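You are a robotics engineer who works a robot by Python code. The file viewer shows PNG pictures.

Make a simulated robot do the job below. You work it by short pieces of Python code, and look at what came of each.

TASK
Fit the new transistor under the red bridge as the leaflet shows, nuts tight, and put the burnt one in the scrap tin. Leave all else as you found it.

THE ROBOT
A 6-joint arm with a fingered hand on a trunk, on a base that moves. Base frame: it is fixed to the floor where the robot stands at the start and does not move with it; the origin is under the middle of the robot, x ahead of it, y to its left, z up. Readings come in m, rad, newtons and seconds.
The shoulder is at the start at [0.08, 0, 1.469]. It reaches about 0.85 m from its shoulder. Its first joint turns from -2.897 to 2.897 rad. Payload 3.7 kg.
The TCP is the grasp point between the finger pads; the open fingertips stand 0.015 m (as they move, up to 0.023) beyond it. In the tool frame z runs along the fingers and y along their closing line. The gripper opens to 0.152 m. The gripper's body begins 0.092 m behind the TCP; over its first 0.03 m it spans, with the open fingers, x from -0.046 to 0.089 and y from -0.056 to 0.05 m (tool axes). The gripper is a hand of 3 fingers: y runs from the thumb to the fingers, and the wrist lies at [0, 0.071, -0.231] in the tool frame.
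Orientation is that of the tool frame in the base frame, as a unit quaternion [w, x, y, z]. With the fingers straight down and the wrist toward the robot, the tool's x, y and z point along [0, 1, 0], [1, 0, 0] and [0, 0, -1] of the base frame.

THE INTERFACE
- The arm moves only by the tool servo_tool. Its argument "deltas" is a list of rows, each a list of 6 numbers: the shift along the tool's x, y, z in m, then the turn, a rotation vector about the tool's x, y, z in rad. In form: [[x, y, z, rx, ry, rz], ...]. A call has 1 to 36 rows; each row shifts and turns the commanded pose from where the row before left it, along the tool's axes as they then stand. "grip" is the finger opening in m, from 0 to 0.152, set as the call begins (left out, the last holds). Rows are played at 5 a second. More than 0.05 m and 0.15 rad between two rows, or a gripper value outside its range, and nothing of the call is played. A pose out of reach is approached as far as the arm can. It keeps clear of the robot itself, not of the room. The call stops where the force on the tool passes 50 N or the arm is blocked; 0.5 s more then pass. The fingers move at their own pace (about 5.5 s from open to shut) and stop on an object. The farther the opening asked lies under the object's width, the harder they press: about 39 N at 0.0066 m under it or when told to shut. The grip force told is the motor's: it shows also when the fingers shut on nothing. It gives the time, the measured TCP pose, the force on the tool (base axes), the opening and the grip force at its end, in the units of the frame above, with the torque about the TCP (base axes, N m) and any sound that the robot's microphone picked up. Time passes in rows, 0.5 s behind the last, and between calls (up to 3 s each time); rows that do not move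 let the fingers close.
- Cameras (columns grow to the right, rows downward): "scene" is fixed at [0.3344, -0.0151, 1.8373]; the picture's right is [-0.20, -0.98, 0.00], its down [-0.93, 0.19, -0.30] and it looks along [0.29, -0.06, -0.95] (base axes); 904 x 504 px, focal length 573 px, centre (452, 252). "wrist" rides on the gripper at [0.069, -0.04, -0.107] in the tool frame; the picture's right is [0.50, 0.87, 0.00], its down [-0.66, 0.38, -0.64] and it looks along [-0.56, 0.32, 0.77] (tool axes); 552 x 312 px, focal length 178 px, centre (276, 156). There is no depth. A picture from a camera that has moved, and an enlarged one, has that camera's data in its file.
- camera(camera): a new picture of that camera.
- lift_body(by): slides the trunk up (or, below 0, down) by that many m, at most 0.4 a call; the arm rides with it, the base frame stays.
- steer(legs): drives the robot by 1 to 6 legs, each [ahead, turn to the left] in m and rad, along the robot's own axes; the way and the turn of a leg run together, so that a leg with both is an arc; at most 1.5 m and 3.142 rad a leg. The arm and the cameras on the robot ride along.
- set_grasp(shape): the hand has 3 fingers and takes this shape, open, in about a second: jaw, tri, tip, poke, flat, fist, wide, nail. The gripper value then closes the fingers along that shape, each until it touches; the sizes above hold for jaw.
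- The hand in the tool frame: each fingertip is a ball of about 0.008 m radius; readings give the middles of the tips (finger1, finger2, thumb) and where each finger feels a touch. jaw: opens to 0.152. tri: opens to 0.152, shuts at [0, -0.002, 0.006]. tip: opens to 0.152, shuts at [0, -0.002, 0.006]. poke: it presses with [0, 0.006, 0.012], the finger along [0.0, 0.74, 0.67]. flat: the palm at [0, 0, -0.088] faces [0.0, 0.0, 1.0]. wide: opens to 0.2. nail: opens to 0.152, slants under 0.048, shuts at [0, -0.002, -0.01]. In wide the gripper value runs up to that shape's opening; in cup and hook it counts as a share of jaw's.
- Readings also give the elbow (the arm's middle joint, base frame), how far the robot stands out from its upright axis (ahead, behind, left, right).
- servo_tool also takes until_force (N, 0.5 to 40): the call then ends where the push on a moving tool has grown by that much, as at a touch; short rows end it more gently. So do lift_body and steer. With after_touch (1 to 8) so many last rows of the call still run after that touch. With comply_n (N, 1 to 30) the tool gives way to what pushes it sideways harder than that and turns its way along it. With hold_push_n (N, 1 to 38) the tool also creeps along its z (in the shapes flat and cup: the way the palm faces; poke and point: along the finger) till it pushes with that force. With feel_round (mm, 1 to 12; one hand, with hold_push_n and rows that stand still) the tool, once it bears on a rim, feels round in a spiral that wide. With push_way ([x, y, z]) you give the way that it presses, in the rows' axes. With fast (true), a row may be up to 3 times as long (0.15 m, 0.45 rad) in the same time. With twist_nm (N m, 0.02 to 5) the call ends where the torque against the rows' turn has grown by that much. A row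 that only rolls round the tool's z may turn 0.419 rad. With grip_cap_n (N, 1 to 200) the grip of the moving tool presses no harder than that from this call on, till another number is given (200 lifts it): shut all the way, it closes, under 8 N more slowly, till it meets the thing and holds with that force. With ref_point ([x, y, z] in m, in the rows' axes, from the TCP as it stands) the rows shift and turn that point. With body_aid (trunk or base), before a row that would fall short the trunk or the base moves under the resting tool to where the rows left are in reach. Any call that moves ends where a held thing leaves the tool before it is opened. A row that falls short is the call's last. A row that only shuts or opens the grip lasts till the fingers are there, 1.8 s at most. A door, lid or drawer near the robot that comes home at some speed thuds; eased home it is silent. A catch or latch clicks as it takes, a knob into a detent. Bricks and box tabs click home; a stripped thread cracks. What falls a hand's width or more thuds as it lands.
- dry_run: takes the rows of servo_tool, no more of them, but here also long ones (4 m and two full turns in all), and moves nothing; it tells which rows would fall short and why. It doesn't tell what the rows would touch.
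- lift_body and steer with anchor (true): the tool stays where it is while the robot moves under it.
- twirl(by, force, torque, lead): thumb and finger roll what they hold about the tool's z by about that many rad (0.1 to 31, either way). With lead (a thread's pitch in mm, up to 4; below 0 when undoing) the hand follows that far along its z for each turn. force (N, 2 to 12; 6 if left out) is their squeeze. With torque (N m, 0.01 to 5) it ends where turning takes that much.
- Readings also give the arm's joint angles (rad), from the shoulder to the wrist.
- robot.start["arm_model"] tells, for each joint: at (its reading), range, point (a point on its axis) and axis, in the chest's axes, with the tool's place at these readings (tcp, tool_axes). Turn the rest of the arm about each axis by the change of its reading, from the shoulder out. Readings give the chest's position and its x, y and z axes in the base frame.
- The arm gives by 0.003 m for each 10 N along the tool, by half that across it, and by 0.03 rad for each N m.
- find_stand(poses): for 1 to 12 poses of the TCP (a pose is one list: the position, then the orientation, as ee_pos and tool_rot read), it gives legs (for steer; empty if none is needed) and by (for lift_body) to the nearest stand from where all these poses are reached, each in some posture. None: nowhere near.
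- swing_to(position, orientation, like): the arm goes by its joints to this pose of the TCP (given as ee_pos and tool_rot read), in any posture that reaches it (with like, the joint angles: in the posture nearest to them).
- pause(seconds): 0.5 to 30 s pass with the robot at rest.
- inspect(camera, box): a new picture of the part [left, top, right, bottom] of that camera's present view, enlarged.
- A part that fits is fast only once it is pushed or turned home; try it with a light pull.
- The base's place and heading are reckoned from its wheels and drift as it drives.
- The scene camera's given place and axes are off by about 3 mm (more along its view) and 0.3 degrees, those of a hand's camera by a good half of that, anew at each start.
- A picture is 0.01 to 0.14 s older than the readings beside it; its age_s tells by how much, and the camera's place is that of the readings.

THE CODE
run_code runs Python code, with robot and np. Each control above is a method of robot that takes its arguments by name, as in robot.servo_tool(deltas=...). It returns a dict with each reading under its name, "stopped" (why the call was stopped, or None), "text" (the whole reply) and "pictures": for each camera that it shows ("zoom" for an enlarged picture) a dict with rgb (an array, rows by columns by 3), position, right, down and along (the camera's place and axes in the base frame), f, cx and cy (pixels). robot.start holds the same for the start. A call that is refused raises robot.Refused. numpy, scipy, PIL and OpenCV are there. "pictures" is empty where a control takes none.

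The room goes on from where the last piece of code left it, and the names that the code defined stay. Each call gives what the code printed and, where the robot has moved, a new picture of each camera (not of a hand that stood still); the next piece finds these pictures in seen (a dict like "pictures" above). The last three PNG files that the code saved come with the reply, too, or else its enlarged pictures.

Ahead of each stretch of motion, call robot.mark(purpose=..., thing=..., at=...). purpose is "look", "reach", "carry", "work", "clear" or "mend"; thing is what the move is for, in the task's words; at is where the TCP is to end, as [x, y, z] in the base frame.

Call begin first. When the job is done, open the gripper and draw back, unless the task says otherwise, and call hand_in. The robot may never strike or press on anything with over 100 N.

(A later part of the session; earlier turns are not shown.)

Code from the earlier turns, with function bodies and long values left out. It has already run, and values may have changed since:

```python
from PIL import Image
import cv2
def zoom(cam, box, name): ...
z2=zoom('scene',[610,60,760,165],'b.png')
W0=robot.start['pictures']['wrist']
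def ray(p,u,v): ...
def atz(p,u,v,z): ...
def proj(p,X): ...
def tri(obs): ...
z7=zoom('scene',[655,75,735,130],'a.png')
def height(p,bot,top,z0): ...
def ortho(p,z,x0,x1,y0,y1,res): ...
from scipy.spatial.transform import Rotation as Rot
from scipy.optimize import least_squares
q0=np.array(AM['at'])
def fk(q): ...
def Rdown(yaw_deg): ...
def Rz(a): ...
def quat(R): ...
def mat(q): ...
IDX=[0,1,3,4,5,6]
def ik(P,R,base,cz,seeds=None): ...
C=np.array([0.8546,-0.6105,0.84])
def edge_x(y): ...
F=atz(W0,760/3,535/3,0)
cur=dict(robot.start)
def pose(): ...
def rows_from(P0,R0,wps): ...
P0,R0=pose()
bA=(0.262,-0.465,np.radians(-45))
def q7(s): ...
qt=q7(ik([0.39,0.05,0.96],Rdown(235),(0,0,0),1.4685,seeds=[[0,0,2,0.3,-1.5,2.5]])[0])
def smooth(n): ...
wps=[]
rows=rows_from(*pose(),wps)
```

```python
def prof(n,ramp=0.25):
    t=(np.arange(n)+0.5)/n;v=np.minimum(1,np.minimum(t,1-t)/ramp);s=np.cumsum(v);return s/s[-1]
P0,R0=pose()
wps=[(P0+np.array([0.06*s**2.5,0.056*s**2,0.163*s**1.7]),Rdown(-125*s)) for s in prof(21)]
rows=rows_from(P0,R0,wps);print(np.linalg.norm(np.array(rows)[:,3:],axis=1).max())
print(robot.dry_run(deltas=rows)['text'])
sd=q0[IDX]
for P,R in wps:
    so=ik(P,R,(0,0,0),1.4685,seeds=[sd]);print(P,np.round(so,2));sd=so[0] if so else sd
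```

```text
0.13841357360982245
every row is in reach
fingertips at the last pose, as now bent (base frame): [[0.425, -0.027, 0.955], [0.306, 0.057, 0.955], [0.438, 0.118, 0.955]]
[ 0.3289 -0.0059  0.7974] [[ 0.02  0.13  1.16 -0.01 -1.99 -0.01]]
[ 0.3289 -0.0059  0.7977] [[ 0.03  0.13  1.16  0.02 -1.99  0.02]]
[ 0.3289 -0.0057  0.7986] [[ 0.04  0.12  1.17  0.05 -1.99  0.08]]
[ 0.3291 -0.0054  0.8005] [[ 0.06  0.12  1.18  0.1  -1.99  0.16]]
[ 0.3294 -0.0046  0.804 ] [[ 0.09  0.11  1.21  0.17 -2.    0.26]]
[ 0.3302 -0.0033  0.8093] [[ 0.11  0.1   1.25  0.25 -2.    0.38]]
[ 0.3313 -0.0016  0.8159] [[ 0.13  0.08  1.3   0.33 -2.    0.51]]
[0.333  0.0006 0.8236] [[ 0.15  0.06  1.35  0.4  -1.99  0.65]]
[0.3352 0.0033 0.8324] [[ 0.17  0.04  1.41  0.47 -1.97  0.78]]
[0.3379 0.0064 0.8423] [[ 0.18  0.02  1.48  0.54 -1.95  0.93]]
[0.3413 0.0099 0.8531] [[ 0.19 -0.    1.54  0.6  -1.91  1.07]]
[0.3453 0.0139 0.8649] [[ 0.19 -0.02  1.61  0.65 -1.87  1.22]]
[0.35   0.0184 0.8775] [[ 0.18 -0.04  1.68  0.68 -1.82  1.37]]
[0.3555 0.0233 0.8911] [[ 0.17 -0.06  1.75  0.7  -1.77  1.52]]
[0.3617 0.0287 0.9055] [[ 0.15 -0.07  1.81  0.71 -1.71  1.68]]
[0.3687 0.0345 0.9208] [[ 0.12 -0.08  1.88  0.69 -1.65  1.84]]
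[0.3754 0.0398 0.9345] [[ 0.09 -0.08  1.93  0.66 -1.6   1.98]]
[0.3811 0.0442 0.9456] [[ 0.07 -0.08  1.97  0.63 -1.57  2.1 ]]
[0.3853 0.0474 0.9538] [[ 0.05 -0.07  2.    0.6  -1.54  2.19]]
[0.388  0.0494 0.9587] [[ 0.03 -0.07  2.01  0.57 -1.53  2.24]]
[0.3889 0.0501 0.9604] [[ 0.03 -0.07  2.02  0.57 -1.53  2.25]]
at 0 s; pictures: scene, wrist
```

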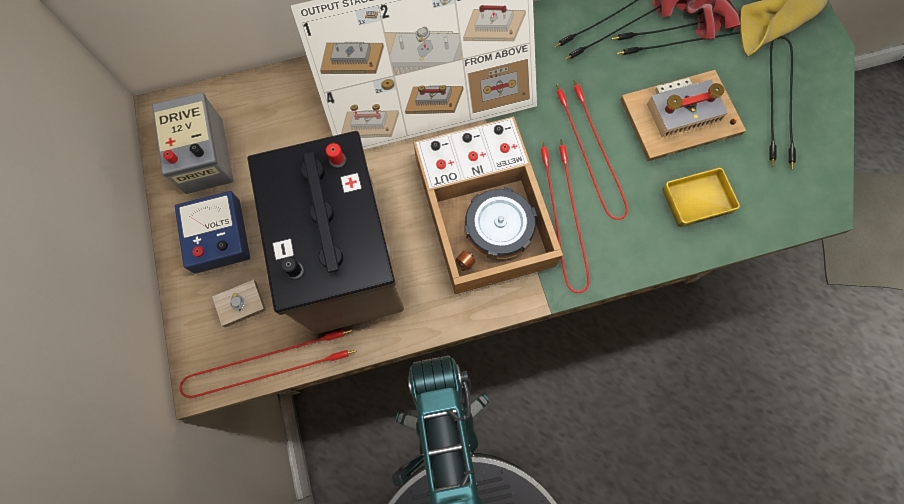

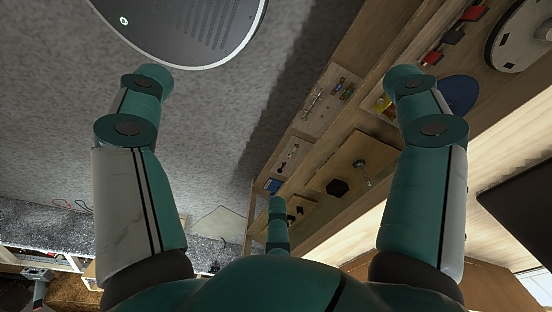

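```python
def upd(r,show=True):
    cur.update({k:v for k,v in r.items() if k!='pictures'})
    if show: print(r['text'])
    return r
robot.mark(purpose='reach',thing='left nut of the red bridge',at=[0.8505,-0.566,0.86])
r=upd(robot.set_grasp(shape='tip'),False)
r=upd(robot.servo_tool(deltas=rows_from(*pose(),wps),grip=0.05))
```

```text
t: 5.6
ee_pos: [0.3904, 0.051, 0.9609]
tool_rot: [0.0, 0.953, -0.302, 0.0]
wrist_force: [0.6, -0.2, 0.5]
ft_torque: [0.02, 0.04, 0.0]
width: 0.0498
finger_force: 0.0
shape: tip
fingertips: [[0.0287, 0.0165, 0.0058], [-0.0291, 0.0161, 0.0057], [0.0004, -0.0329, 0.0066]]
joint angles: [0.028, -0.063, 0.0, 2.019, 0.564, -1.529, 2.258]
elbow: [0.0932, -0.002, 1.1257]
joints allow a turn about the tool's z of: [0.698, -0.698]
trunk travel left (down, up): [-0.83, 0.01]
robot x, y, heading: [-0.0055, 0.0023, -0.004]
stands out: [0.5, 0.268, 0.304, 0.304]
chest position: [-0.0, 0.0005, 1.4685]
chest axes: [[1.0, 0.0, 0.0], [0.0, 1.0, 0.0], [0.0, 0.0, 1.0]]
at 6 s; pictures: scene, wrist
```

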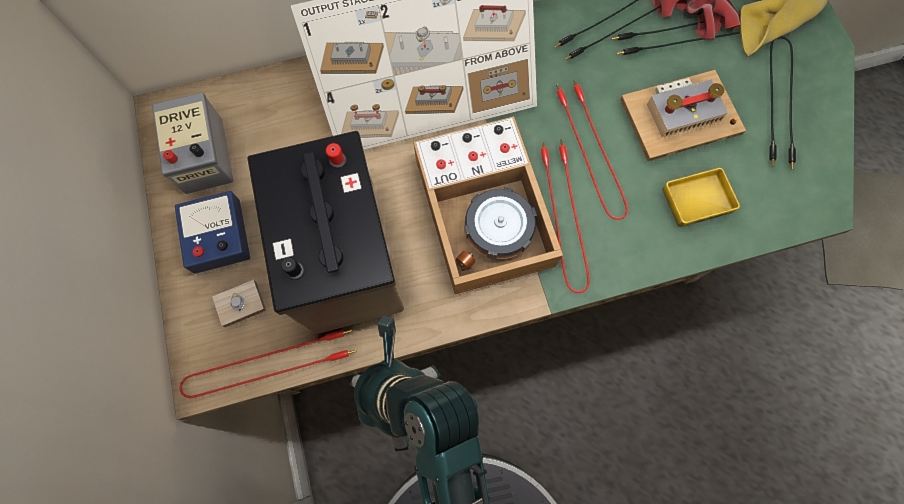

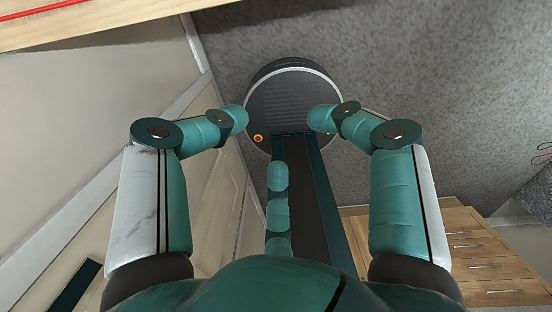

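```python
def zoomx(cam,box,name,k=2):
    p=robot.inspect(camera=cam,box=[float(b) for b in box])['pictures']['zoom']
    im=Image.fromarray(p['rgb']);im.resize((int(im.width*k),int(im.height*k)),Image.LANCZOS).save(name);return p
w=zoomx('wrist',[170,45,400,200],'a.png')
print({k:v for k,v in w.items() if k!='rgb'})
print(cur['tool_rot'],cur['ee_pos'])
W=seen['wrist']
print([atz(W,*uv,0.22) for uv in [(271,136),(310,131),(243,105),(344,105)]])
print([atz(W,*uv,0.0) for uv in [(190,14),(212,72),(245,165)]])
```

```text
{'position': array([0.4714, 0.0436, 1.0687]), 'right': array([-0.0902, -0.9959,  0.0007]), 'down': array([-0.7621,  0.0695,  0.6436]), 'along': array([-0.6411,  0.0575, -0.7653]), 'f': 358.8, 'cx': 257.9, 'cy': 223.4, 'age_s': 0.084}
[0.0, 0.953, -0.302, 0.0] [0.3904, 0.051, 0.9609]
[array([-0.0891,  0.1223,  0.22  ]), array([-0.0757, -0.0974,  0.22  ]), array([0.1081, 0.242 , 0.22  ]), array([ 0.0623, -0.2624,  0.22  ])]
[array([0.4792, 0.447 , 0.    ]), array([0.2217, 0.4258, 0.    ]), array([-0.4966,  0.385 ,  0.    ])]
at 6 s; pictures: a.png
```

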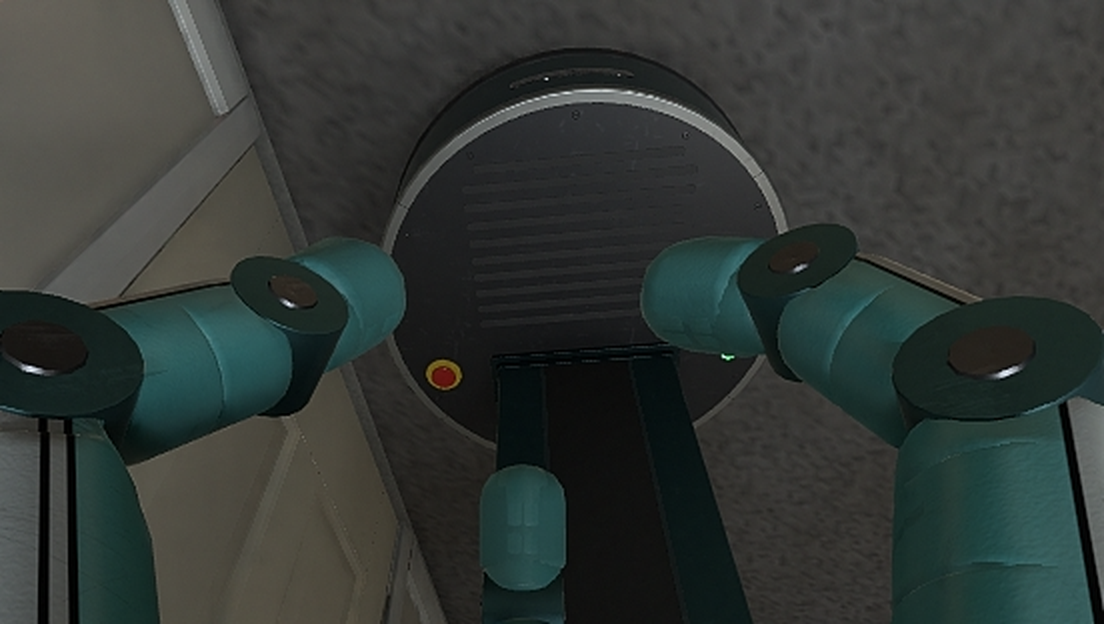

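```python
r=upd(robot.steer(legs=[[0,-1.326],[0.5406,0.5446]]))
print({k:v for k,v in robot.camera(camera='scene')['pictures']['scene'].items() if k!='rgb'})
```

```text
t: 12.4
ee_pos: [0.5768, -0.7021, 0.9619]
tool_rot: [0.001, 0.764, -0.646, 0.0]
wrist_force: [1.1, -1.0, 0.2]
ft_torque: [0.02, 0.0, 0.05]
width: 0.0498
finger_force: 0.0
shape: tip
fingertips: [[0.0287, 0.0165, 0.0058], [-0.0291, 0.0161, 0.0057], [0.0004, -0.0329, 0.0066]]
joint angles: [0.028, -0.065, 0.0, 2.019, 0.565, -1.529, 2.257]
elbow: [0.3339, -0.5265, 1.1266]
trunk travel left (down, up): [-0.83, 0.01]
robot x, y, heading: [0.2651, -0.458, -0.79]
stands out: [0.5, 0.268, 0.304, 0.304]
chest position: [0.2681, -0.4599, 1.4683]
chest axes: [[0.702, -0.7122, -0.0009], [0.7122, 0.702, -0.0001], [0.0007, -0.0006, 1.0]]
{'position': array([ 0.3344, -0.0151,  1.8373]), 'right': array([-0.2015, -0.9795,  0.    ]), 'down': array([-0.9343,  0.1922, -0.3001]), 'along': array([ 0.2939, -0.0605, -0.9539]), 'f': 573.3, 'cx': 452.0, 'cy': 252.0, 'age_s': 0.078}
at 12 s; pictures: scene, wrist
```

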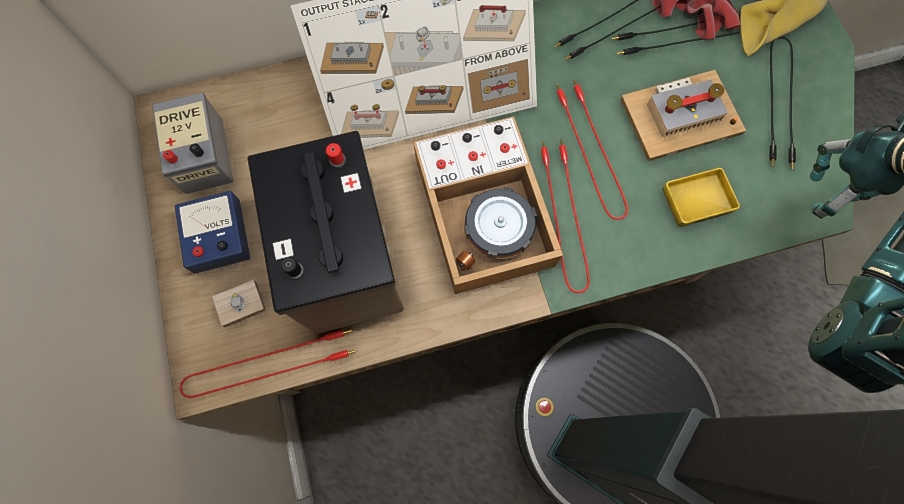

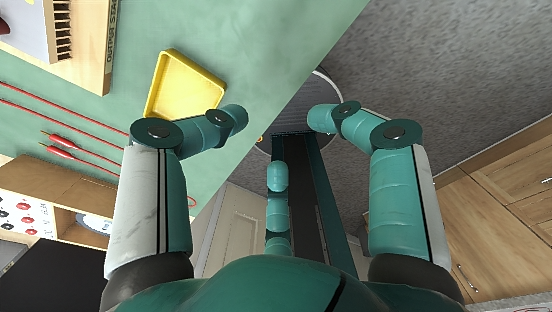

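```python
def hires(cam,box,k=6):
    base=robot.camera(camera=cam)['pictures'][cam]
    H,Wd=base['rgb'].shape[:2];tw,th=Wd/k,H/k
    l,t,rr,b=box;out=np.zeros((int((b-t)*k),int((rr-l)*k),3),np.uint8)
    P=dict(base);P['f']=base['f']*k;P['cx']=(base['cx']-l)*k;P['cy']=(base['cy']-t)*k
    U,V=np.meshgrid(np.arange(out.shape[1])+0.5,np.arange(out.shape[0])+0.5)
    for y in np.arange(t,b,th-2):
        for x in np.arange(l,rr,tw-2):
            x0=min(max(x-1,0),Wd-tw);y0=min(max(y-1,0),H-th)
            p=robot.inspect(camera=cam,box=[float(x0),float(y0),float(x0+tw),float(y0+th)])['pictures']['zoom']
            mu=((U-P['cx'])/P['f']*p['f']+p['cx']-0.5).astype(np.float32);mv=((V-P['cy'])/P['f']*p['f']+p['cy']-0.5).astype(np.float32)
            m=(mu>-0.3)&(mu<Wd-0.7)&(mv>-0.3)&(mv<H-0.7)
            out[m]=cv2.remap(p['rgb'],mu,mv,cv2.INTER_LINEAR,borderMode=cv2.BORDER_REPLICATE)[m]
    P['rgb']=out;P['tcp']=pose();return P
def save(p,name): Image.fromarray(p['rgb'] if isinstance(p,dict) else p).save(name)
import time;t0=time.time()
H1=hires('wrist',[0,0,240,130],5);save(H1,'a.png');print(time.time()-t0)
def path(pts,yaws=None,n=None,v=0.15,ramp=0.3):
    """smooth Bezier from the present pose through control points pts; tool stays upright"""
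    P0,R0=pose();cp=np.array([P0]+[np.array(p,float) for p in pts])
    from math import comb
    ts=np.linspace(0,1,200);N=len(cp)-1
    cur_=sum(comb(N,i)*((1-ts)**(N-i)*ts**i)[:,None]*cp[i] for i in range(N+1))
    L=np.r_[0,np.cumsum(np.linalg.norm(np.diff(cur_,axis=0),axis=1))]
    R1=R0 if yaws is None else (Rdown(yaws) if np.isscalar(yaws) else yaws)
    rv=Rot.from_matrix(R0.T@R1).as_rotvec()
    if n is None: n=int(max(2,np.ceil(L[-1]/(v*0.2)/(1-ramp)),np.ceil(np.linalg.norm(rv)/0.13/(1-ramp))))
    wps=[(np.array([np.interp(s*L[-1],L,cur_[:,i]) for i in range(3)]),R0@Rot.from_rotvec(rv*s).as_matrix()) for s in prof(min(n,36),ramp)]
    return rows_from(P0,R0,wps)
rows=path([[0.70,-0.66,1.04],[0.8505,-0.566,1.04]],200,v=0.2)
print(len(rows),robot.dry_run(deltas=rows)['text'])
```

```text
4.498273611068726
12 every row is in reach
fingertips at the last pose, as now bent (base frame): [[0.845, -0.6, 1.034], [0.825, -0.545, 1.034], [0.881, -0.556, 1.034]]
at 12 s; pictures: scene, wrist, a.png
```

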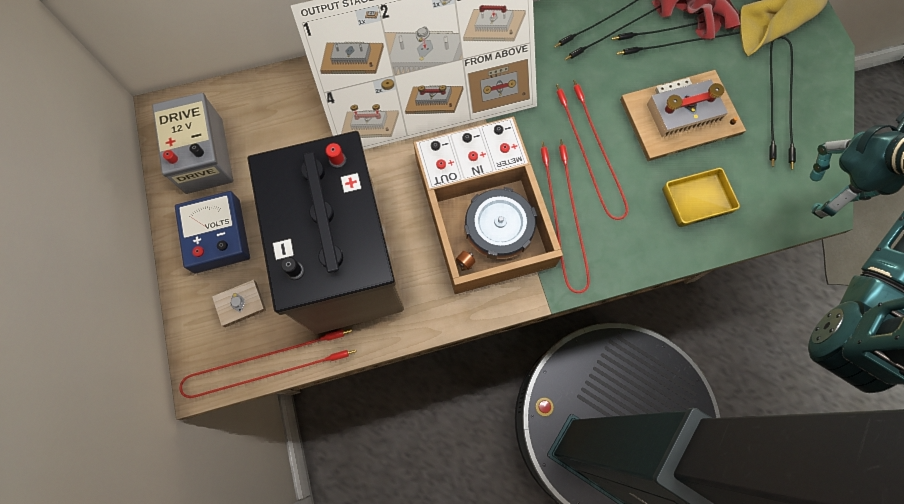

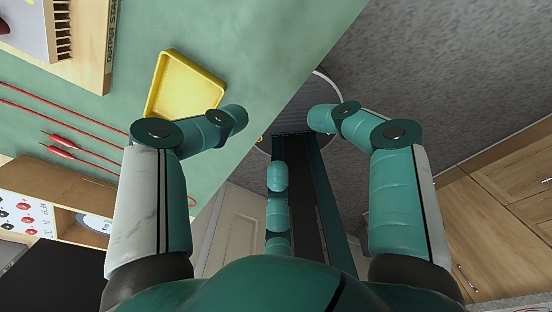

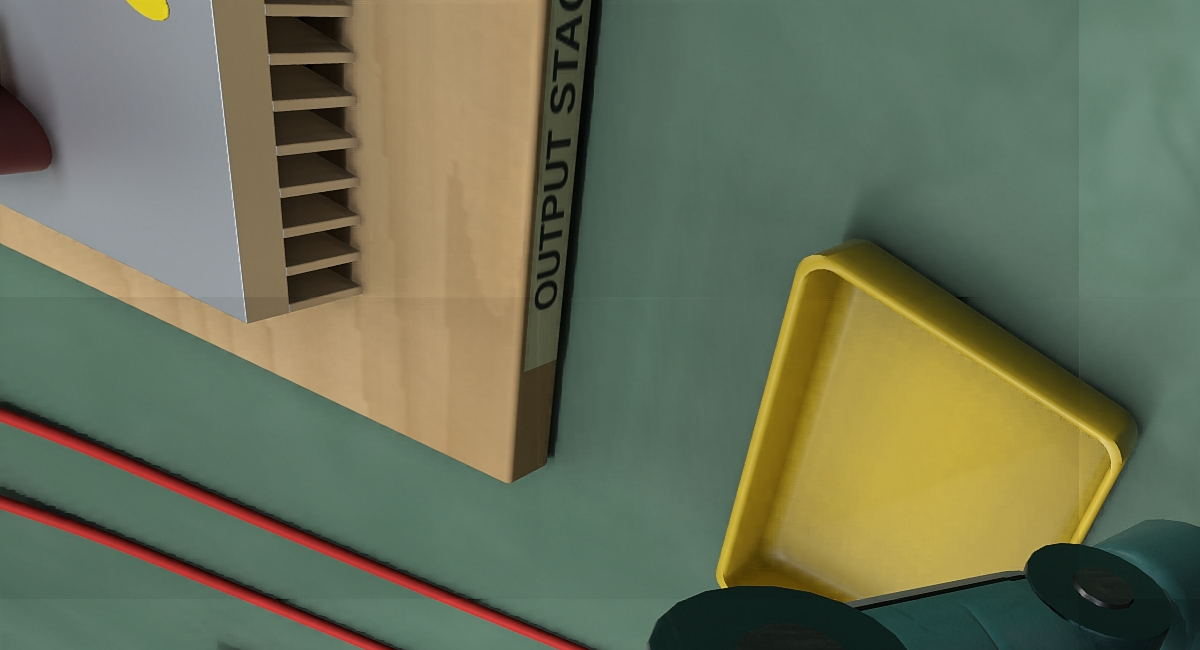

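```python
print(tri([(H1,247,323),(z2,368,334)]),tri([(H1,510,483),(z2,282,471)]))
print(atz(H1,247,323,0.8297),atz(H1,510,483,0.7996))
r=upd(robot.servo_tool(deltas=rows))
H2=hires('wrist',[170,0,400,130],6);save(H2,'a.png')
```

```text
(array([ 0.8063, -0.5459,  0.8315]), [0.00020015639536575733, 0.00020015639536543882]) (array([ 0.7679, -0.5085,  0.798 ]), [2.438458636917134e-05, 2.4384586369395502e-05])
[ 0.8074 -0.5443  0.8297] [ 0.7671 -0.5101  0.7996]
t: 15.2
ee_pos: [0.8504, -0.5658, 1.0403]
tool_rot: [0.002, 0.818, -0.575, -0.001]
wrist_force: [-1.1, 1.1, -0.3]
ft_torque: [0.02, -0.03, -0.03]
width: 0.0498
finger_force: 0.0
shape: tip
fingertips: [[0.0291, 0.0163, 0.0055], [-0.0291, 0.0161, 0.0057], [0.0004, -0.0329, 0.0066]]
joint angles: [-0.637, 0.569, 0.0, 1.405, 0.318, -1.354, 2.674]
elbow: [0.5332, -0.5489, 1.1991]
joints allow a turn about the tool's z of: [0.175, -1.745]
trunk travel left (down, up): [-0.83, 0.01]
robot x, y, heading: [0.2651, -0.458, -0.79]
stands out: [0.595, 0.268, 0.413, 0.304]
chest position: [0.2668, -0.4611, 1.4691]
chest axes: [[0.7022, -0.712, 0.0], [0.712, 0.7022, -0.0001], [0.0001, 0.0001, 1.0]]
at 15 s; pictures: scene, wrist, a.png
```

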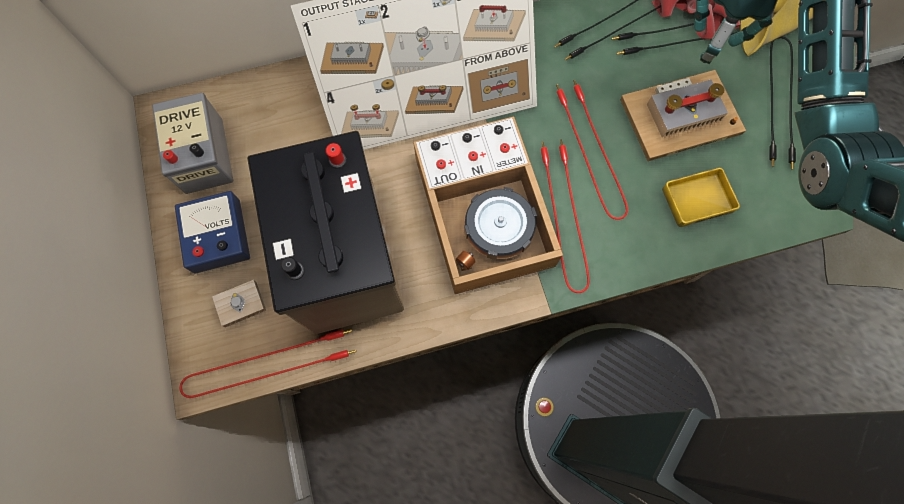

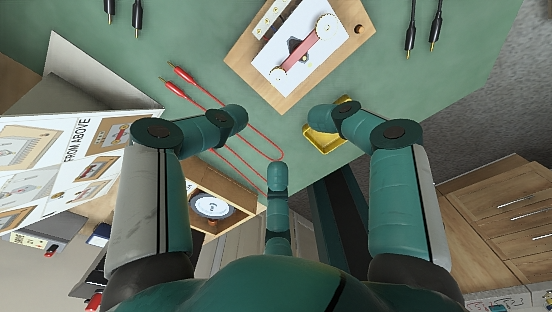

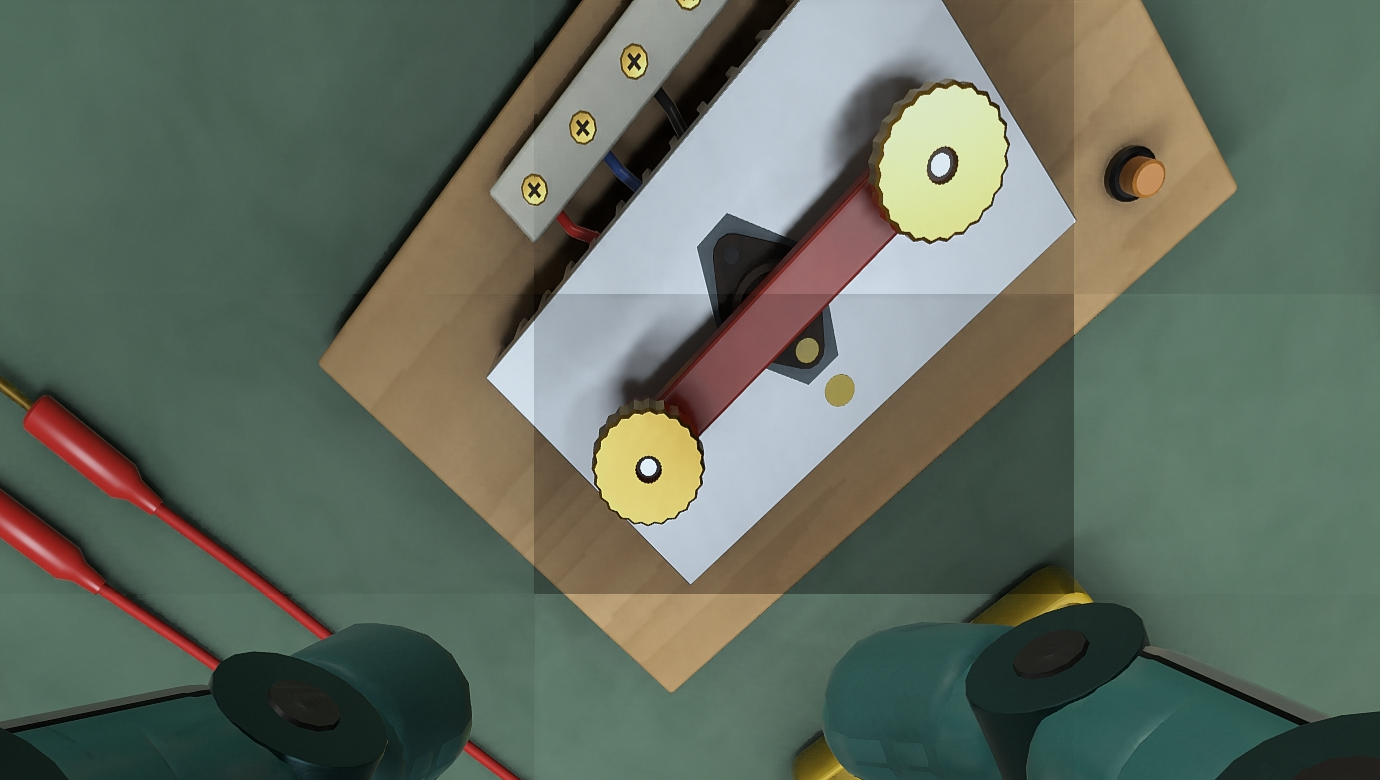

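```python
print(tri([(H2,649,469),(z7,273,235)]),tri([(H2,943,165),(z7,656,129)]))
print(tri([(H2,691,584),(z2,368,334)]),tri([(H2,691,584),(H1,247,323)]),tri([(H2,671,693),(H1,510,483)]))
r=upd(robot.lift_body(by=-0.13))
H3=hires('wrist',[190,0,460,150],5);save(H3,'a.png')
```

```text
(array([ 0.8474, -0.5659,  0.8631]), [0.0022989271040406095, 0.0022989271040405406]) (array([ 0.8549, -0.6536,  0.8653]), [0.00268165103752234, 0.00268165103752227])
(array([ 0.8057, -0.5484,  0.8302]), [0.0021774689557185075, 0.0021774689557184494]) (array([ 0.8046, -0.5496,  0.8338]), [0.0013542964014883726, 0.001354296401488506]) (array([ 0.7668, -0.5126,  0.8008]), [0.001218602234744888, 0.0012186022347449627])
t: 17.3
ee_pos: [0.8494, -0.5678, 0.9106]
tool_rot: [0.001, 0.817, -0.576, 0.0]
wrist_force: [0.0, -0.4, -0.4]
ft_torque: [0.02, 0.02, -0.01]
width: 0.0498
finger_force: 0.1
shape: tip
fingertips: [[0.0291, 0.0163, 0.0055], [-0.0291, 0.0167, 0.0064], [0.0004, -0.0329, 0.0066]]
joint angles: [-0.635, 0.567, 0.0, 1.414, 0.319, -1.358, 2.674]
elbow: [0.5329, -0.5509, 1.0678]
trunk travel left (down, up): [-0.7, 0.14]
robot x, y, heading: [0.2649, -0.4578, -0.79]
stands out: [0.595, 0.268, 0.413, 0.304]
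chest position: [0.2661, -0.46, 1.3397]
chest axes: [[0.7023, -0.7119, 0.0001], [0.7119, 0.7023, 0.0], [0.0, 0.0001, 1.0]]
at 17 s; pictures: scene, wrist, a.png
```

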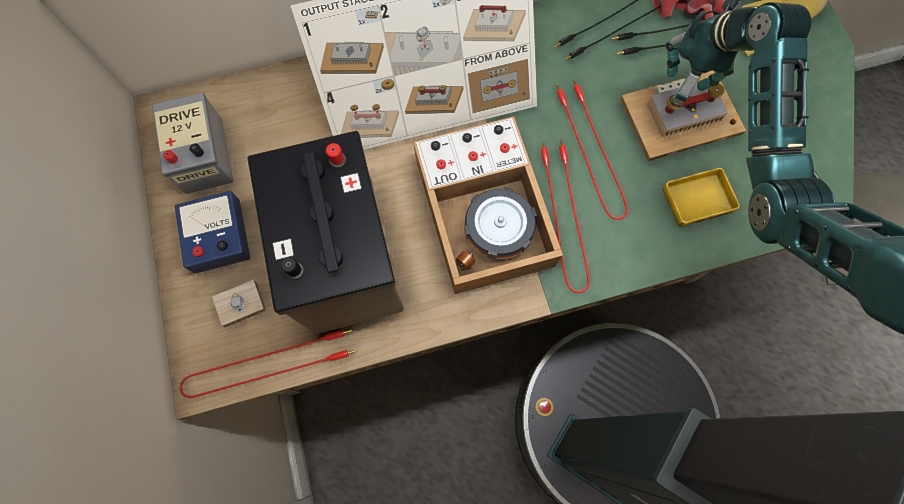

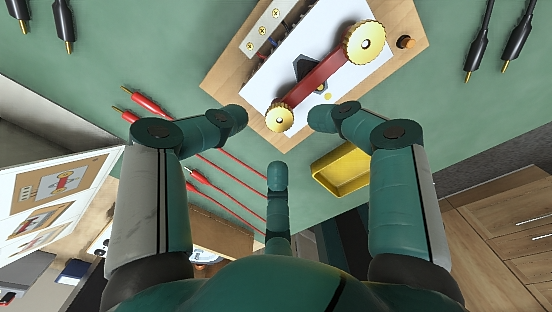

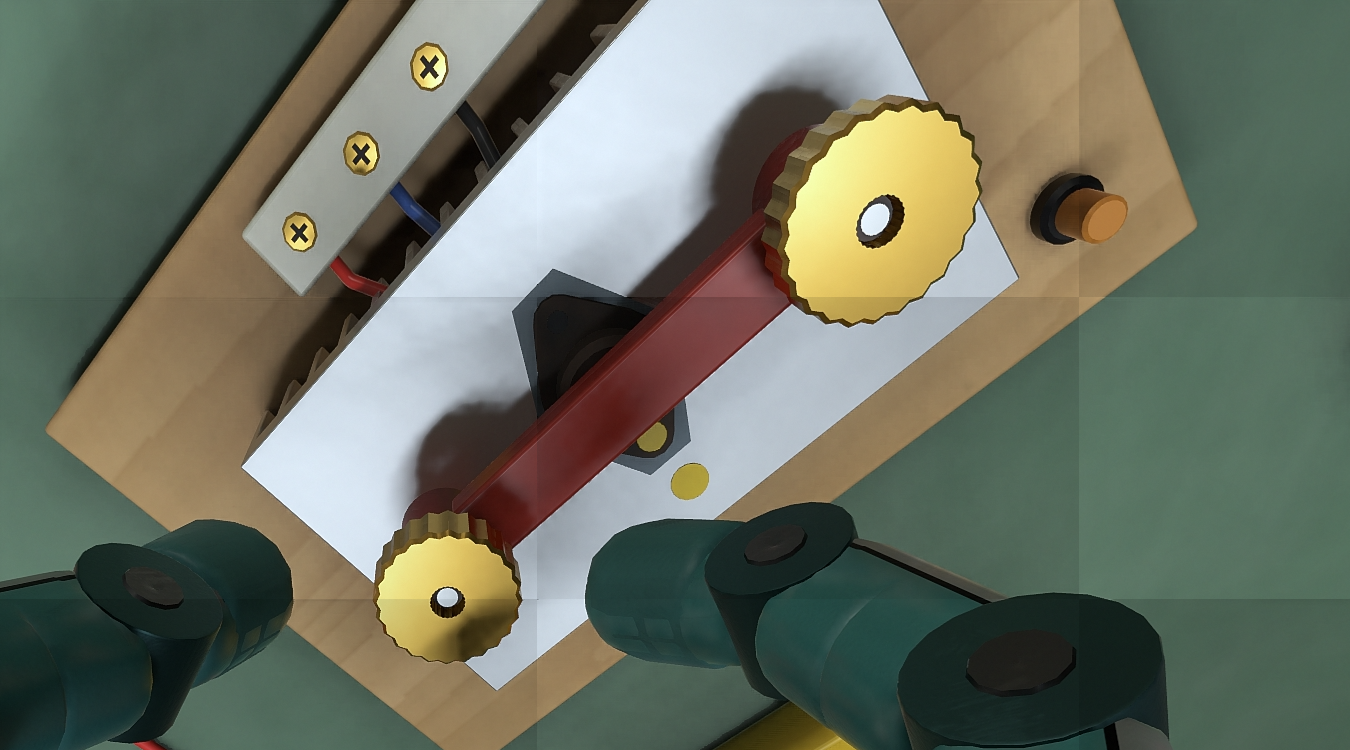

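```python
pairs=dict(nutL=((649,469),(448,602)),nutR=((943,165),(881,222)),studL=((649,466),(447,597)),studR=((940,164),(875,218)),sFL=((691,584),(497,690)),sBL=((487,378),(242,467)),sFR=((1076,221),(1019,278)),dot=((840,390),(690,481)),bBL=((319,364),(46,431)),bFR=((1237,188),(1197,226)))
for k,(a,b) in pairs.items(): print(k,tri([(H2,*a),(H3,*b)]))
for Hh in (H1,H2,H3):
    P,R=Hh['tcp'];print(R.T@(Hh['position']-P),R.T@Hh['right'],R.T@Hh['along'])
def circ(p,im,c,r,col=(255,0,0),R=np.eye(3)):
    a=np.linspace(0,2*np.pi,60);pts=np.array(c)+r*np.stack([np.cos(a),np.sin(a),0*a],1)@R.T
    cv2.polylines(im,[np.round((proj(p,pts)-0.5)*16).astype(np.int32)],True,col,1,cv2.LINE_AA,4)
def ball(p,im,c,r,col=(255,0,0)):
    d=c-p['position'];d=d/np.linalg.norm(d);a=np.cross(d,[0,0,1.]);a/=np.linalg.norm(a);circ(p,im,c,r,col,np.stack([a,np.cross(d,a),d],1))
Hf=hires('wrist',[200,90,360,200],6);im=Hf['rgb'].copy();P,R=pose()
for t in cur['fingertips']: ball(Hf,im,P+R@np.array(t),0.008)
save(im,'a.png')
zoomx('scene',[650,65,740,125],'b.png',1)
```

```text
nutL (array([ 0.848 , -0.5696,  0.8731]), [0.000320886799169263, 0.00032088679916941016])
nutR (array([ 0.8547, -0.6543,  0.8733]), [0.0005498346695491744, 0.0005498346695492805])
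studL (array([ 0.8482, -0.5697,  0.8717]), [0.0002327571752744888, 0.00023275717527433288])
studR (array([ 0.8549, -0.6543,  0.8712]), [0.00045456038959710866, 0.0004545603895973054])
sFL (array([ 0.8073, -0.5523,  0.8397]), [0.00030438889273785044, 0.000304388892737637])
sBL (array([ 0.8842, -0.5457,  0.8384]), [0.0007198689749175565, 0.0007198689749173819])
sFR (array([ 0.8174, -0.6777,  0.8401]), [0.0004271019594976969, 0.00042710195949785675])
dot (array([ 0.8238, -0.6142,  0.8426]), [8.490260911167118e-05, 8.490260911168279e-05])
bBL (array([ 0.9149, -0.5023,  0.8022]), [0.0008675931631231173, 0.0008675931631230356])
bFR (array([ 0.7867, -0.7192,  0.8077]), [0.0005872807866264523, 0.0005872807866261885])
[ 0.0691 -0.0398 -0.1076] [0.4979 0.8673 0.0014] [-0.5595  0.32    0.7646]
[ 0.0707 -0.0404 -0.1066] [ 0.4985  0.8669 -0.0002] [-0.5569  0.3206  0.7663]
[ 0.0686 -0.0411 -0.108 ] [ 0.5012  0.8653 -0.0031] [-0.5556  0.3247  0.7654]
at 17 s; pictures: a.png, b.png
```

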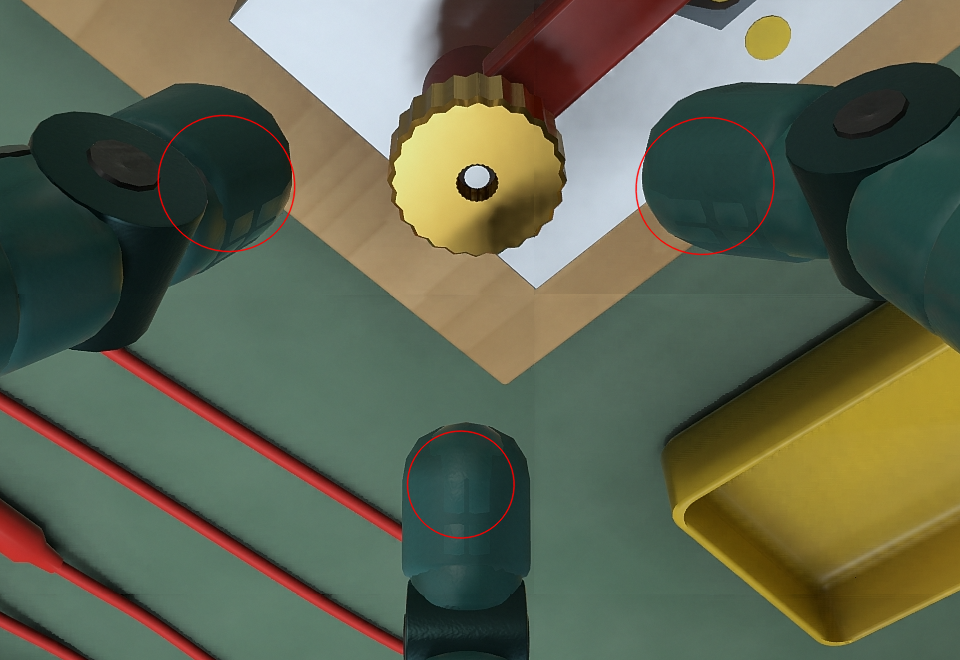

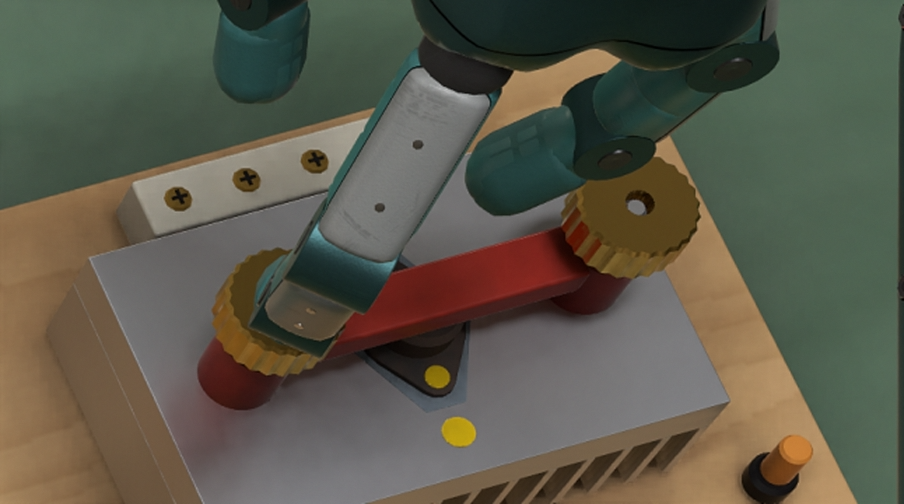

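```python
from scipy.ndimage import map_coordinates, gaussian_filter
def edgepts(p,a,b,n=30,w=6,sig=1.0):
    g=gaussian_filter(p['rgb'].astype(float),(sig,sig,0));a=np.array(a,float);b=np.array(b,float)
    d=(b-a)/np.linalg.norm(b-a);nn=np.array([-d[1],d[0]]);ts=np.arange(-w,w+.01,0.25);out=[]
    for s in np.linspace(0,1,n):
        c=a+(b-a)*s;q=c+ts[:,None]*nn
        pr=np.stack([map_coordinates(g[...,k],[q[:,1]-.5,q[:,0]-.5],order=1,mode='nearest') for k in range(3)],1)
        gr=gaussian_filter(np.linalg.norm(np.gradient(pr,axis=0),axis=1),2);i=gr.argmax()
        lo,hi=max(i-5,0),min(i+6,len(ts));ww=gr[lo:hi]**2
        out.append(c+nn*(ts[lo:hi]@ww/ww.sum()))
    return np.array(out)
def bow(pts):
    c=pts.mean(0);u,s,vt=np.linalg.svd(pts-c);return np.round((pts-c)@vt[1],2)
e=np.r_[edgepts(W0,(305,255),(384,201),8,3),edgepts(W0,(472,138),(549,87),8,3)];print(e,bow(e))
HF=hires('wrist',[0,0,552,312],3);save(HF,'a.png')
```

```text
[[305.0047 255.0068]
 [316.1994 247.1594]
 [327.4745 239.4297]
 [338.7982 231.7709]
 [350.0097 223.948 ]
 [361.2776 216.2077]
 [372.5619 208.4913]
 [383.7935 200.6978]
 [472.8765 139.3233]
 [483.7142 131.7926]
 [494.6739 124.4461]
 [505.5161 116.922 ]
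 [516.3089 109.3236]
 [527.2507 101.9499]
 [538.035   94.3386]
 [548.9861  86.9789]] [ 0.04 -0.08 -0.05  0.07 -0.01  0.    0.05  0.   -0.01 -0.07  0.1   0.05 -0.08  0.05 -0.1   0.05]
at 17 s; pictures: a.png
```

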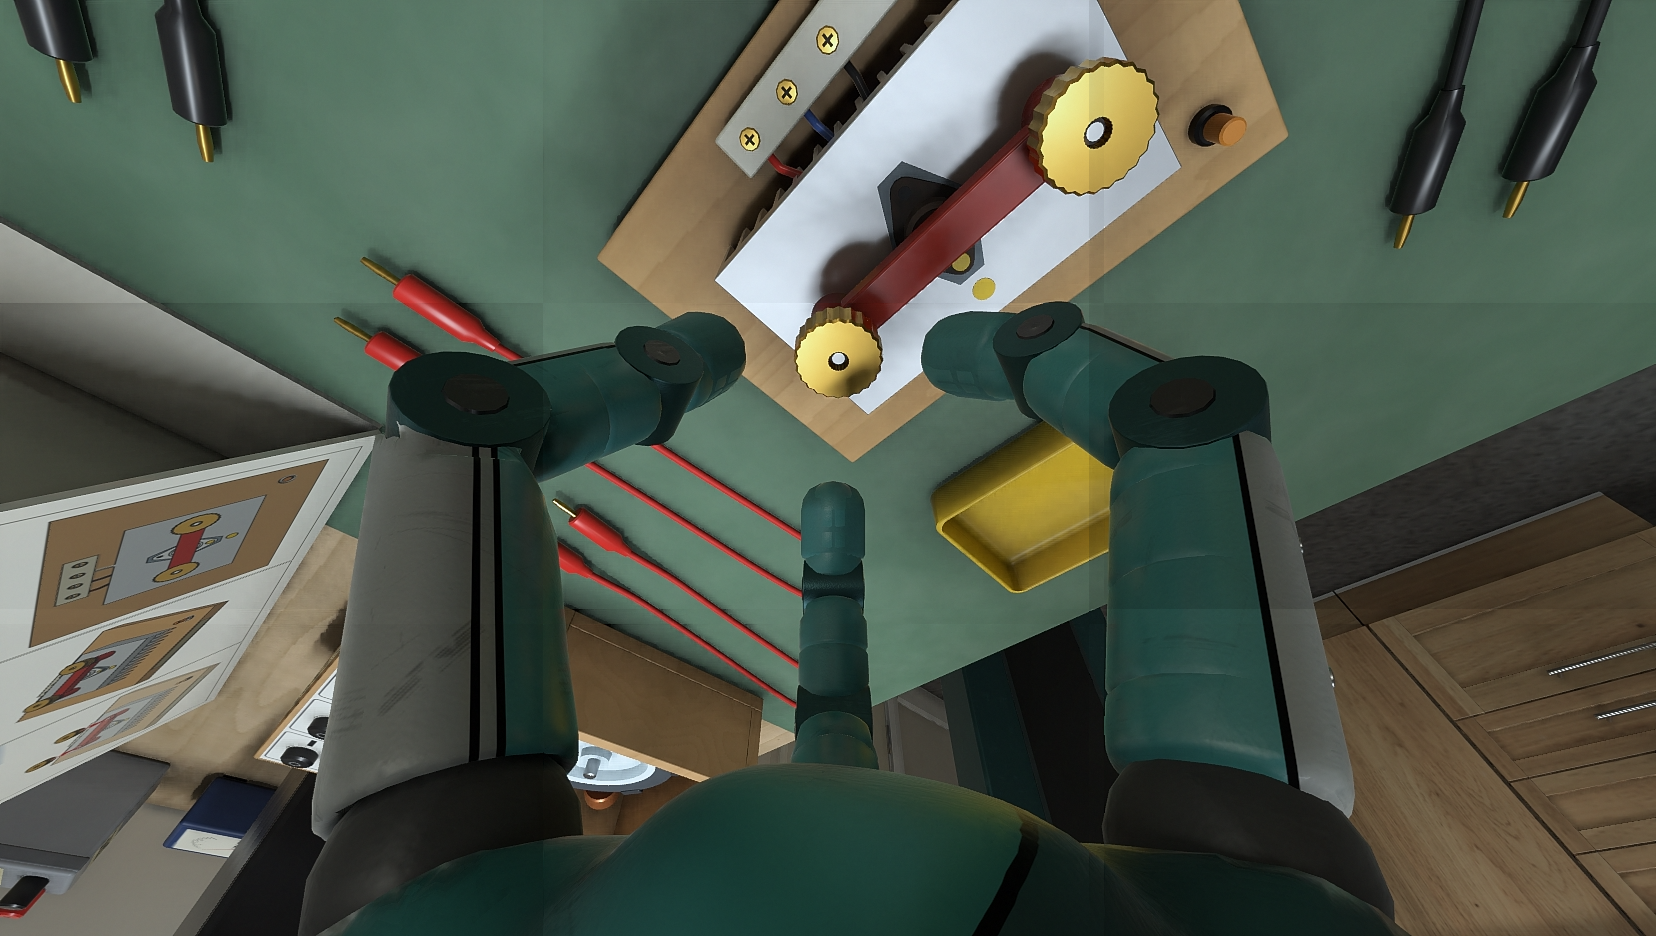

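```python
CAMP=np.array([0.0693,-0.040,-0.1074])
def camR(p): return np.stack([p['right'],p['down'],p['along']],1)
CAMR=Rot.from_matrix([Hh['tcp'][1].T@camR(Hh) for Hh in (H1,H2,H3)]+[mat(robot.start['tool_rot']).T@camR(W0)]).mean().as_matrix();print(CAMR)
def withpose(p,C_,R_): q=dict(p);q['position']=C_;q['right'],q['down'],q['along']=R_.T;return q
views={'H1':H1,'H2':H2,'H3':H3,'z2':z2,'z7':z7}
obs=[]
for k,(a,b) in pairs.items(): obs+=[(k,'H2',a),(k,'H3',b)]
obs+=[('sFL','H1',(247,323)),('bFL','H1',(510,483)),('bFL','H2',(671,693)),('bFL','H3',((504/6+10)*5,(385/6+90)*5)),
 ('sFL','z2',(368,334)),('sFR','z2',(658,254)),('sBL','z2',(293,171)),('bFL','z2',(282,471)),('nutL','z7',(273,235)),('nutR','z7',(656,129)),('dot','z7',(460,379)),('sFR','z7',(754,347)),('sBL','z7',(59,190)),('sFL','z7',(202,501)),('studL','z7',(269.5,240)),('studR','z7',(652.5,134))]
names=sorted({o[0] for o in obs})
X0=np.array([tri([(views[v],*uv) for k,v,uv in obs if k==n])[0] for n in names])
def cams(x):
    out={}
    for i,v in enumerate(['H1','H2','H3']):
        p=views[v];P,R=p['tcp'];d=x[12+6*i:18+6*i]
        Cm=(p['position']+P+R@CAMP)/2;Rm=Rot.from_matrix([camR(p),R@CAMR]).mean().as_matrix()
        out[v]=withpose(p,Cm+R@x[:3]+d[:3],Rot.from_rotvec(d[3:]).as_matrix()@Rm@Rot.from_rotvec(x[3:6]).as_matrix())
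    for v in ('z2','z7'): p=views[v];out[v]=withpose(p,p['position']+x[6:9],Rot.from_rotvec(x[9:12]).as_matrix()@camR(p))
    return out
sig=np.r_[[.0018]*3,[.003]*3,[.006]*3,[.007]*3,([.0006]*3+[.002]*3)*3]
def res(x):
    c=cams(x);X=x[30:].reshape(-1,3)
    return np.r_[x[:30]/sig,np.concatenate([(proj(c[v],X[names.index(k)])-np.array(uv)-0.5)/(2 if k[0]=='b' else 0.8) for k,v,uv in obs])]
s=least_squares(res,np.r_[np.zeros(30),X0.ravel()],x_scale=1e-3)
print(s.cost,s.x[:30].reshape(-1,6));cov=np.sqrt(np.diag(np.linalg.inv(s.jac.T@s.jac)))
PTS=dict(zip(names,s.x[30:].reshape(-1,3)))
for n,c in zip(names,cov[30:].reshape(-1,3)): print(n,PTS[n],c)
print([np.linalg.norm(PTS[a]-PTS[b]) for a,b in [('nutL','nutR'),('sFL','sFR'),('sFL','sBL')]])
CC=cams(s.x)
im=H3['rgb'].copy()
for n in ('nutL','nutR'):
    circ(CC['H3'],im,PTS[n],0.015);circ(CC['H3'],im,PTS[n]-[0,0,0.010],0.015,(0,255,0));circ(CC['H3'],im,np.r_[PTS[n][:2],PTS['dot'][2]],0.010,(0,0,255))
save(im,'a.png')
```

```text
[[ 0.4992 -0.6632 -0.5577]
 [ 0.8665  0.3815  0.322 ]
 [-0.0008 -0.644   0.7651]]
6.239056237262402 [[-0.0001 -0.0005 -0.0001 -0.0007  0.0006  0.0018]
 [ 0.0006 -0.0015 -0.0014  0.0001 -0.0022 -0.0078]
 [ 0.0001 -0.0003 -0.0001 -0.0009  0.0002 -0.0007]
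 [-0.0002  0.      0.     -0.0005  0.001  -0.0001]
 [ 0.0002  0.0003  0.0001  0.001  -0.0003  0.0003]]
bBL [ 0.9142 -0.501   0.8004] [0.002  0.0027 0.0047]
bFL [ 0.7658 -0.5125  0.8007] [0.002  0.0019 0.0022]
bFR [ 0.7826 -0.7211  0.8018] [0.0025 0.0024 0.0036]
dot [ 0.8198 -0.6136  0.8347] [0.0019 0.0019 0.0021]
nutL [ 0.8451 -0.5674  0.8669] [0.0019 0.0018 0.002 ]
nutR [ 0.8522 -0.6549  0.8678] [0.0019 0.0019 0.002 ]
sBL [ 0.883  -0.5438  0.8342] [0.0019 0.0019 0.0021]
sFL [ 0.8036 -0.55    0.8339] [0.002  0.0019 0.0021]
sFR [ 0.814  -0.6787  0.8344] [0.002  0.002  0.0021]
studL [ 0.8452 -0.5674  0.865 ] [0.0019 0.0018 0.002 ]
studR [ 0.8524 -0.6549  0.8657] [0.0019 0.0019 0.002 ]
[np.float64(0.08774626058255726), np.float64(0.12919990087393984), np.float64(0.07965113560195795)]
at 17 s; pictures: a.png
```

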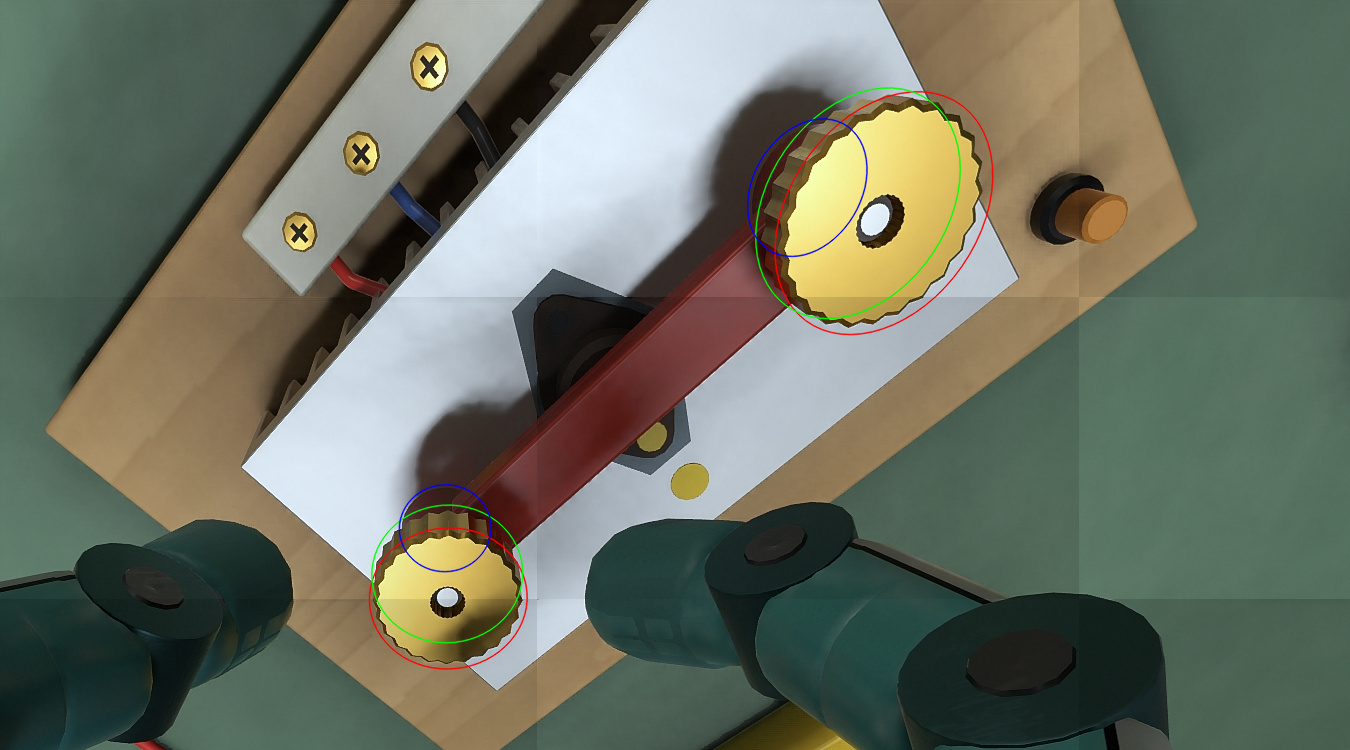

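```python
ctr=(PTS['nutL']+PTS['nutR'])/2;ea=PTS['nutL']-PTS['nutR'];ea[2]=0;ea/=np.linalg.norm(ea);eb=np.array([ea[1],-ea[0],0]);print(ctr,ea,eb,np.degrees(np.arctan2(eb[1],eb[0])))
for z in (0.852,0.854,0.856,0.858):
    print(z,'z7 back',[round(1e3*(atz(CC['z7'],*uv,z)-ctr)@eb,1) for uv in [(345,221),(565,158)]],'z7 front',[round(1e3*(atz(CC['z7'],*uv,z)-ctr)@eb,1) for uv in [(335,279),(585,204)]],
      'H3 back',[round(1e3*(atz(CC['H3'],*uv,z)-ctr)@eb,1) for uv in [(470,507),(760,227)]],'H3 front',[round(1e3*(atz(CC['H3'],*uv,z)-ctr)@eb,1) for uv in [(516,542),(788,304)]],
      'H2',[round(1e3*(atz(CC['H2'],*uv,z)-ctr)@eb,1) for uv in [(665,398),(868,181),(700,434),(895,235)]])
im=Image.fromarray(z7['rgb']).crop((150,150,480,370)).resize((1320,880),Image.LANCZOS);im=np.array(im)
pz=dict(CC['z7']);pz['f']*=4;pz['cx']=(pz['cx']-150)*4;pz['cy']=(pz['cy']-150)*4
circ(pz,im,PTS['nutL'],0.0135);circ(pz,im,PTS['nutL']-[0,0,0.010],0.014,(0,255,0));circ(pz,im,np.r_[PTS['nutL'][:2],0.8343],0.0095,(0,0,255))
save(im,'a.png')
bA=(0.2661,-0.46,-0.792)
for yaw in (200,215,235,255,275): print(yaw,[np.round(s,2) for n in ('nutL','nutR') for s in ik(PTS[n],Rdown(yaw),bA,1.34,seeds=[[-0.6,0.7,1.1,0.2,-1.2,2.3]])])
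```

```text
[ 0.8487 -0.6111  0.8673] [-0.0809  0.9967  0.    ] [0.9967 0.0809 0.    ] 4.6374337789119515
0.852 z7 back [np.float64(6.0), np.float64(6.7)] z7 front [np.float64(-6.5), np.float64(-5.0)] H3 back [np.float64(5.8), np.float64(6.7)] H3 front [np.float64(-6.0), np.float64(-6.4)] H2 [np.float64(6.2), np.float64(6.2), np.float64(-6.3), np.float64(-6.6)]
0.854 z7 back [np.float64(5.0), np.float64(5.7)] z7 front [np.float64(-7.4), np.float64(-5.9)] H3 back [np.float64(6.4), np.float64(7.4)] H3 front [np.float64(-5.2), np.float64(-5.6)] H2 [np.float64(6.6), np.float64(6.6), np.float64(-5.9), np.float64(-6.1)]
0.856 z7 back [np.float64(4.1), np.float64(4.8)] z7 front [np.float64(-8.4), np.float64(-6.9)] H3 back [np.float64(7.1), np.float64(8.1)] H3 front [np.float64(-4.4), np.float64(-4.8)] H2 [np.float64(7.0), np.float64(6.9), np.float64(-5.4), np.float64(-5.7)]
0.858 z7 back [np.float64(3.1), np.float64(3.8)] z7 front [np.float64(-9.3), np.float64(-7.8)] H3 back [np.float64(7.8), np.float64(8.7)] H3 front [np.float64(-3.6), np.float64(-3.9)] H2 [np.float64(7.4), np.float64(7.3), np.float64(-4.9), np.float64(-5.2)]
200 [array([-0.63,  0.52,  1.32,  0.34, -1.23,  2.62]), array([-0.46,  0.62,  1.14,  0.45, -1.22,  2.42])]
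215 [array([-0.6 ,  0.56,  1.25,  0.5 , -1.32,  2.33]), array([-0.43,  0.67,  1.04,  0.58, -1.32,  2.14])]
235 [array([-0.57,  0.63,  1.11,  0.64, -1.47,  1.98]), array([-0.41,  0.78,  0.84,  0.68, -1.46,  1.78])]
255 [array([-0.56,  0.73,  0.92,  0.7 , -1.62,  1.65]), array([-0.41,  0.94,  0.49,  0.69, -1.55,  1.39])]
275 [array([-0.57,  0.87,  0.65,  0.67, -1.73,  1.3 ])]
at 17 s; pictures: a.png
```

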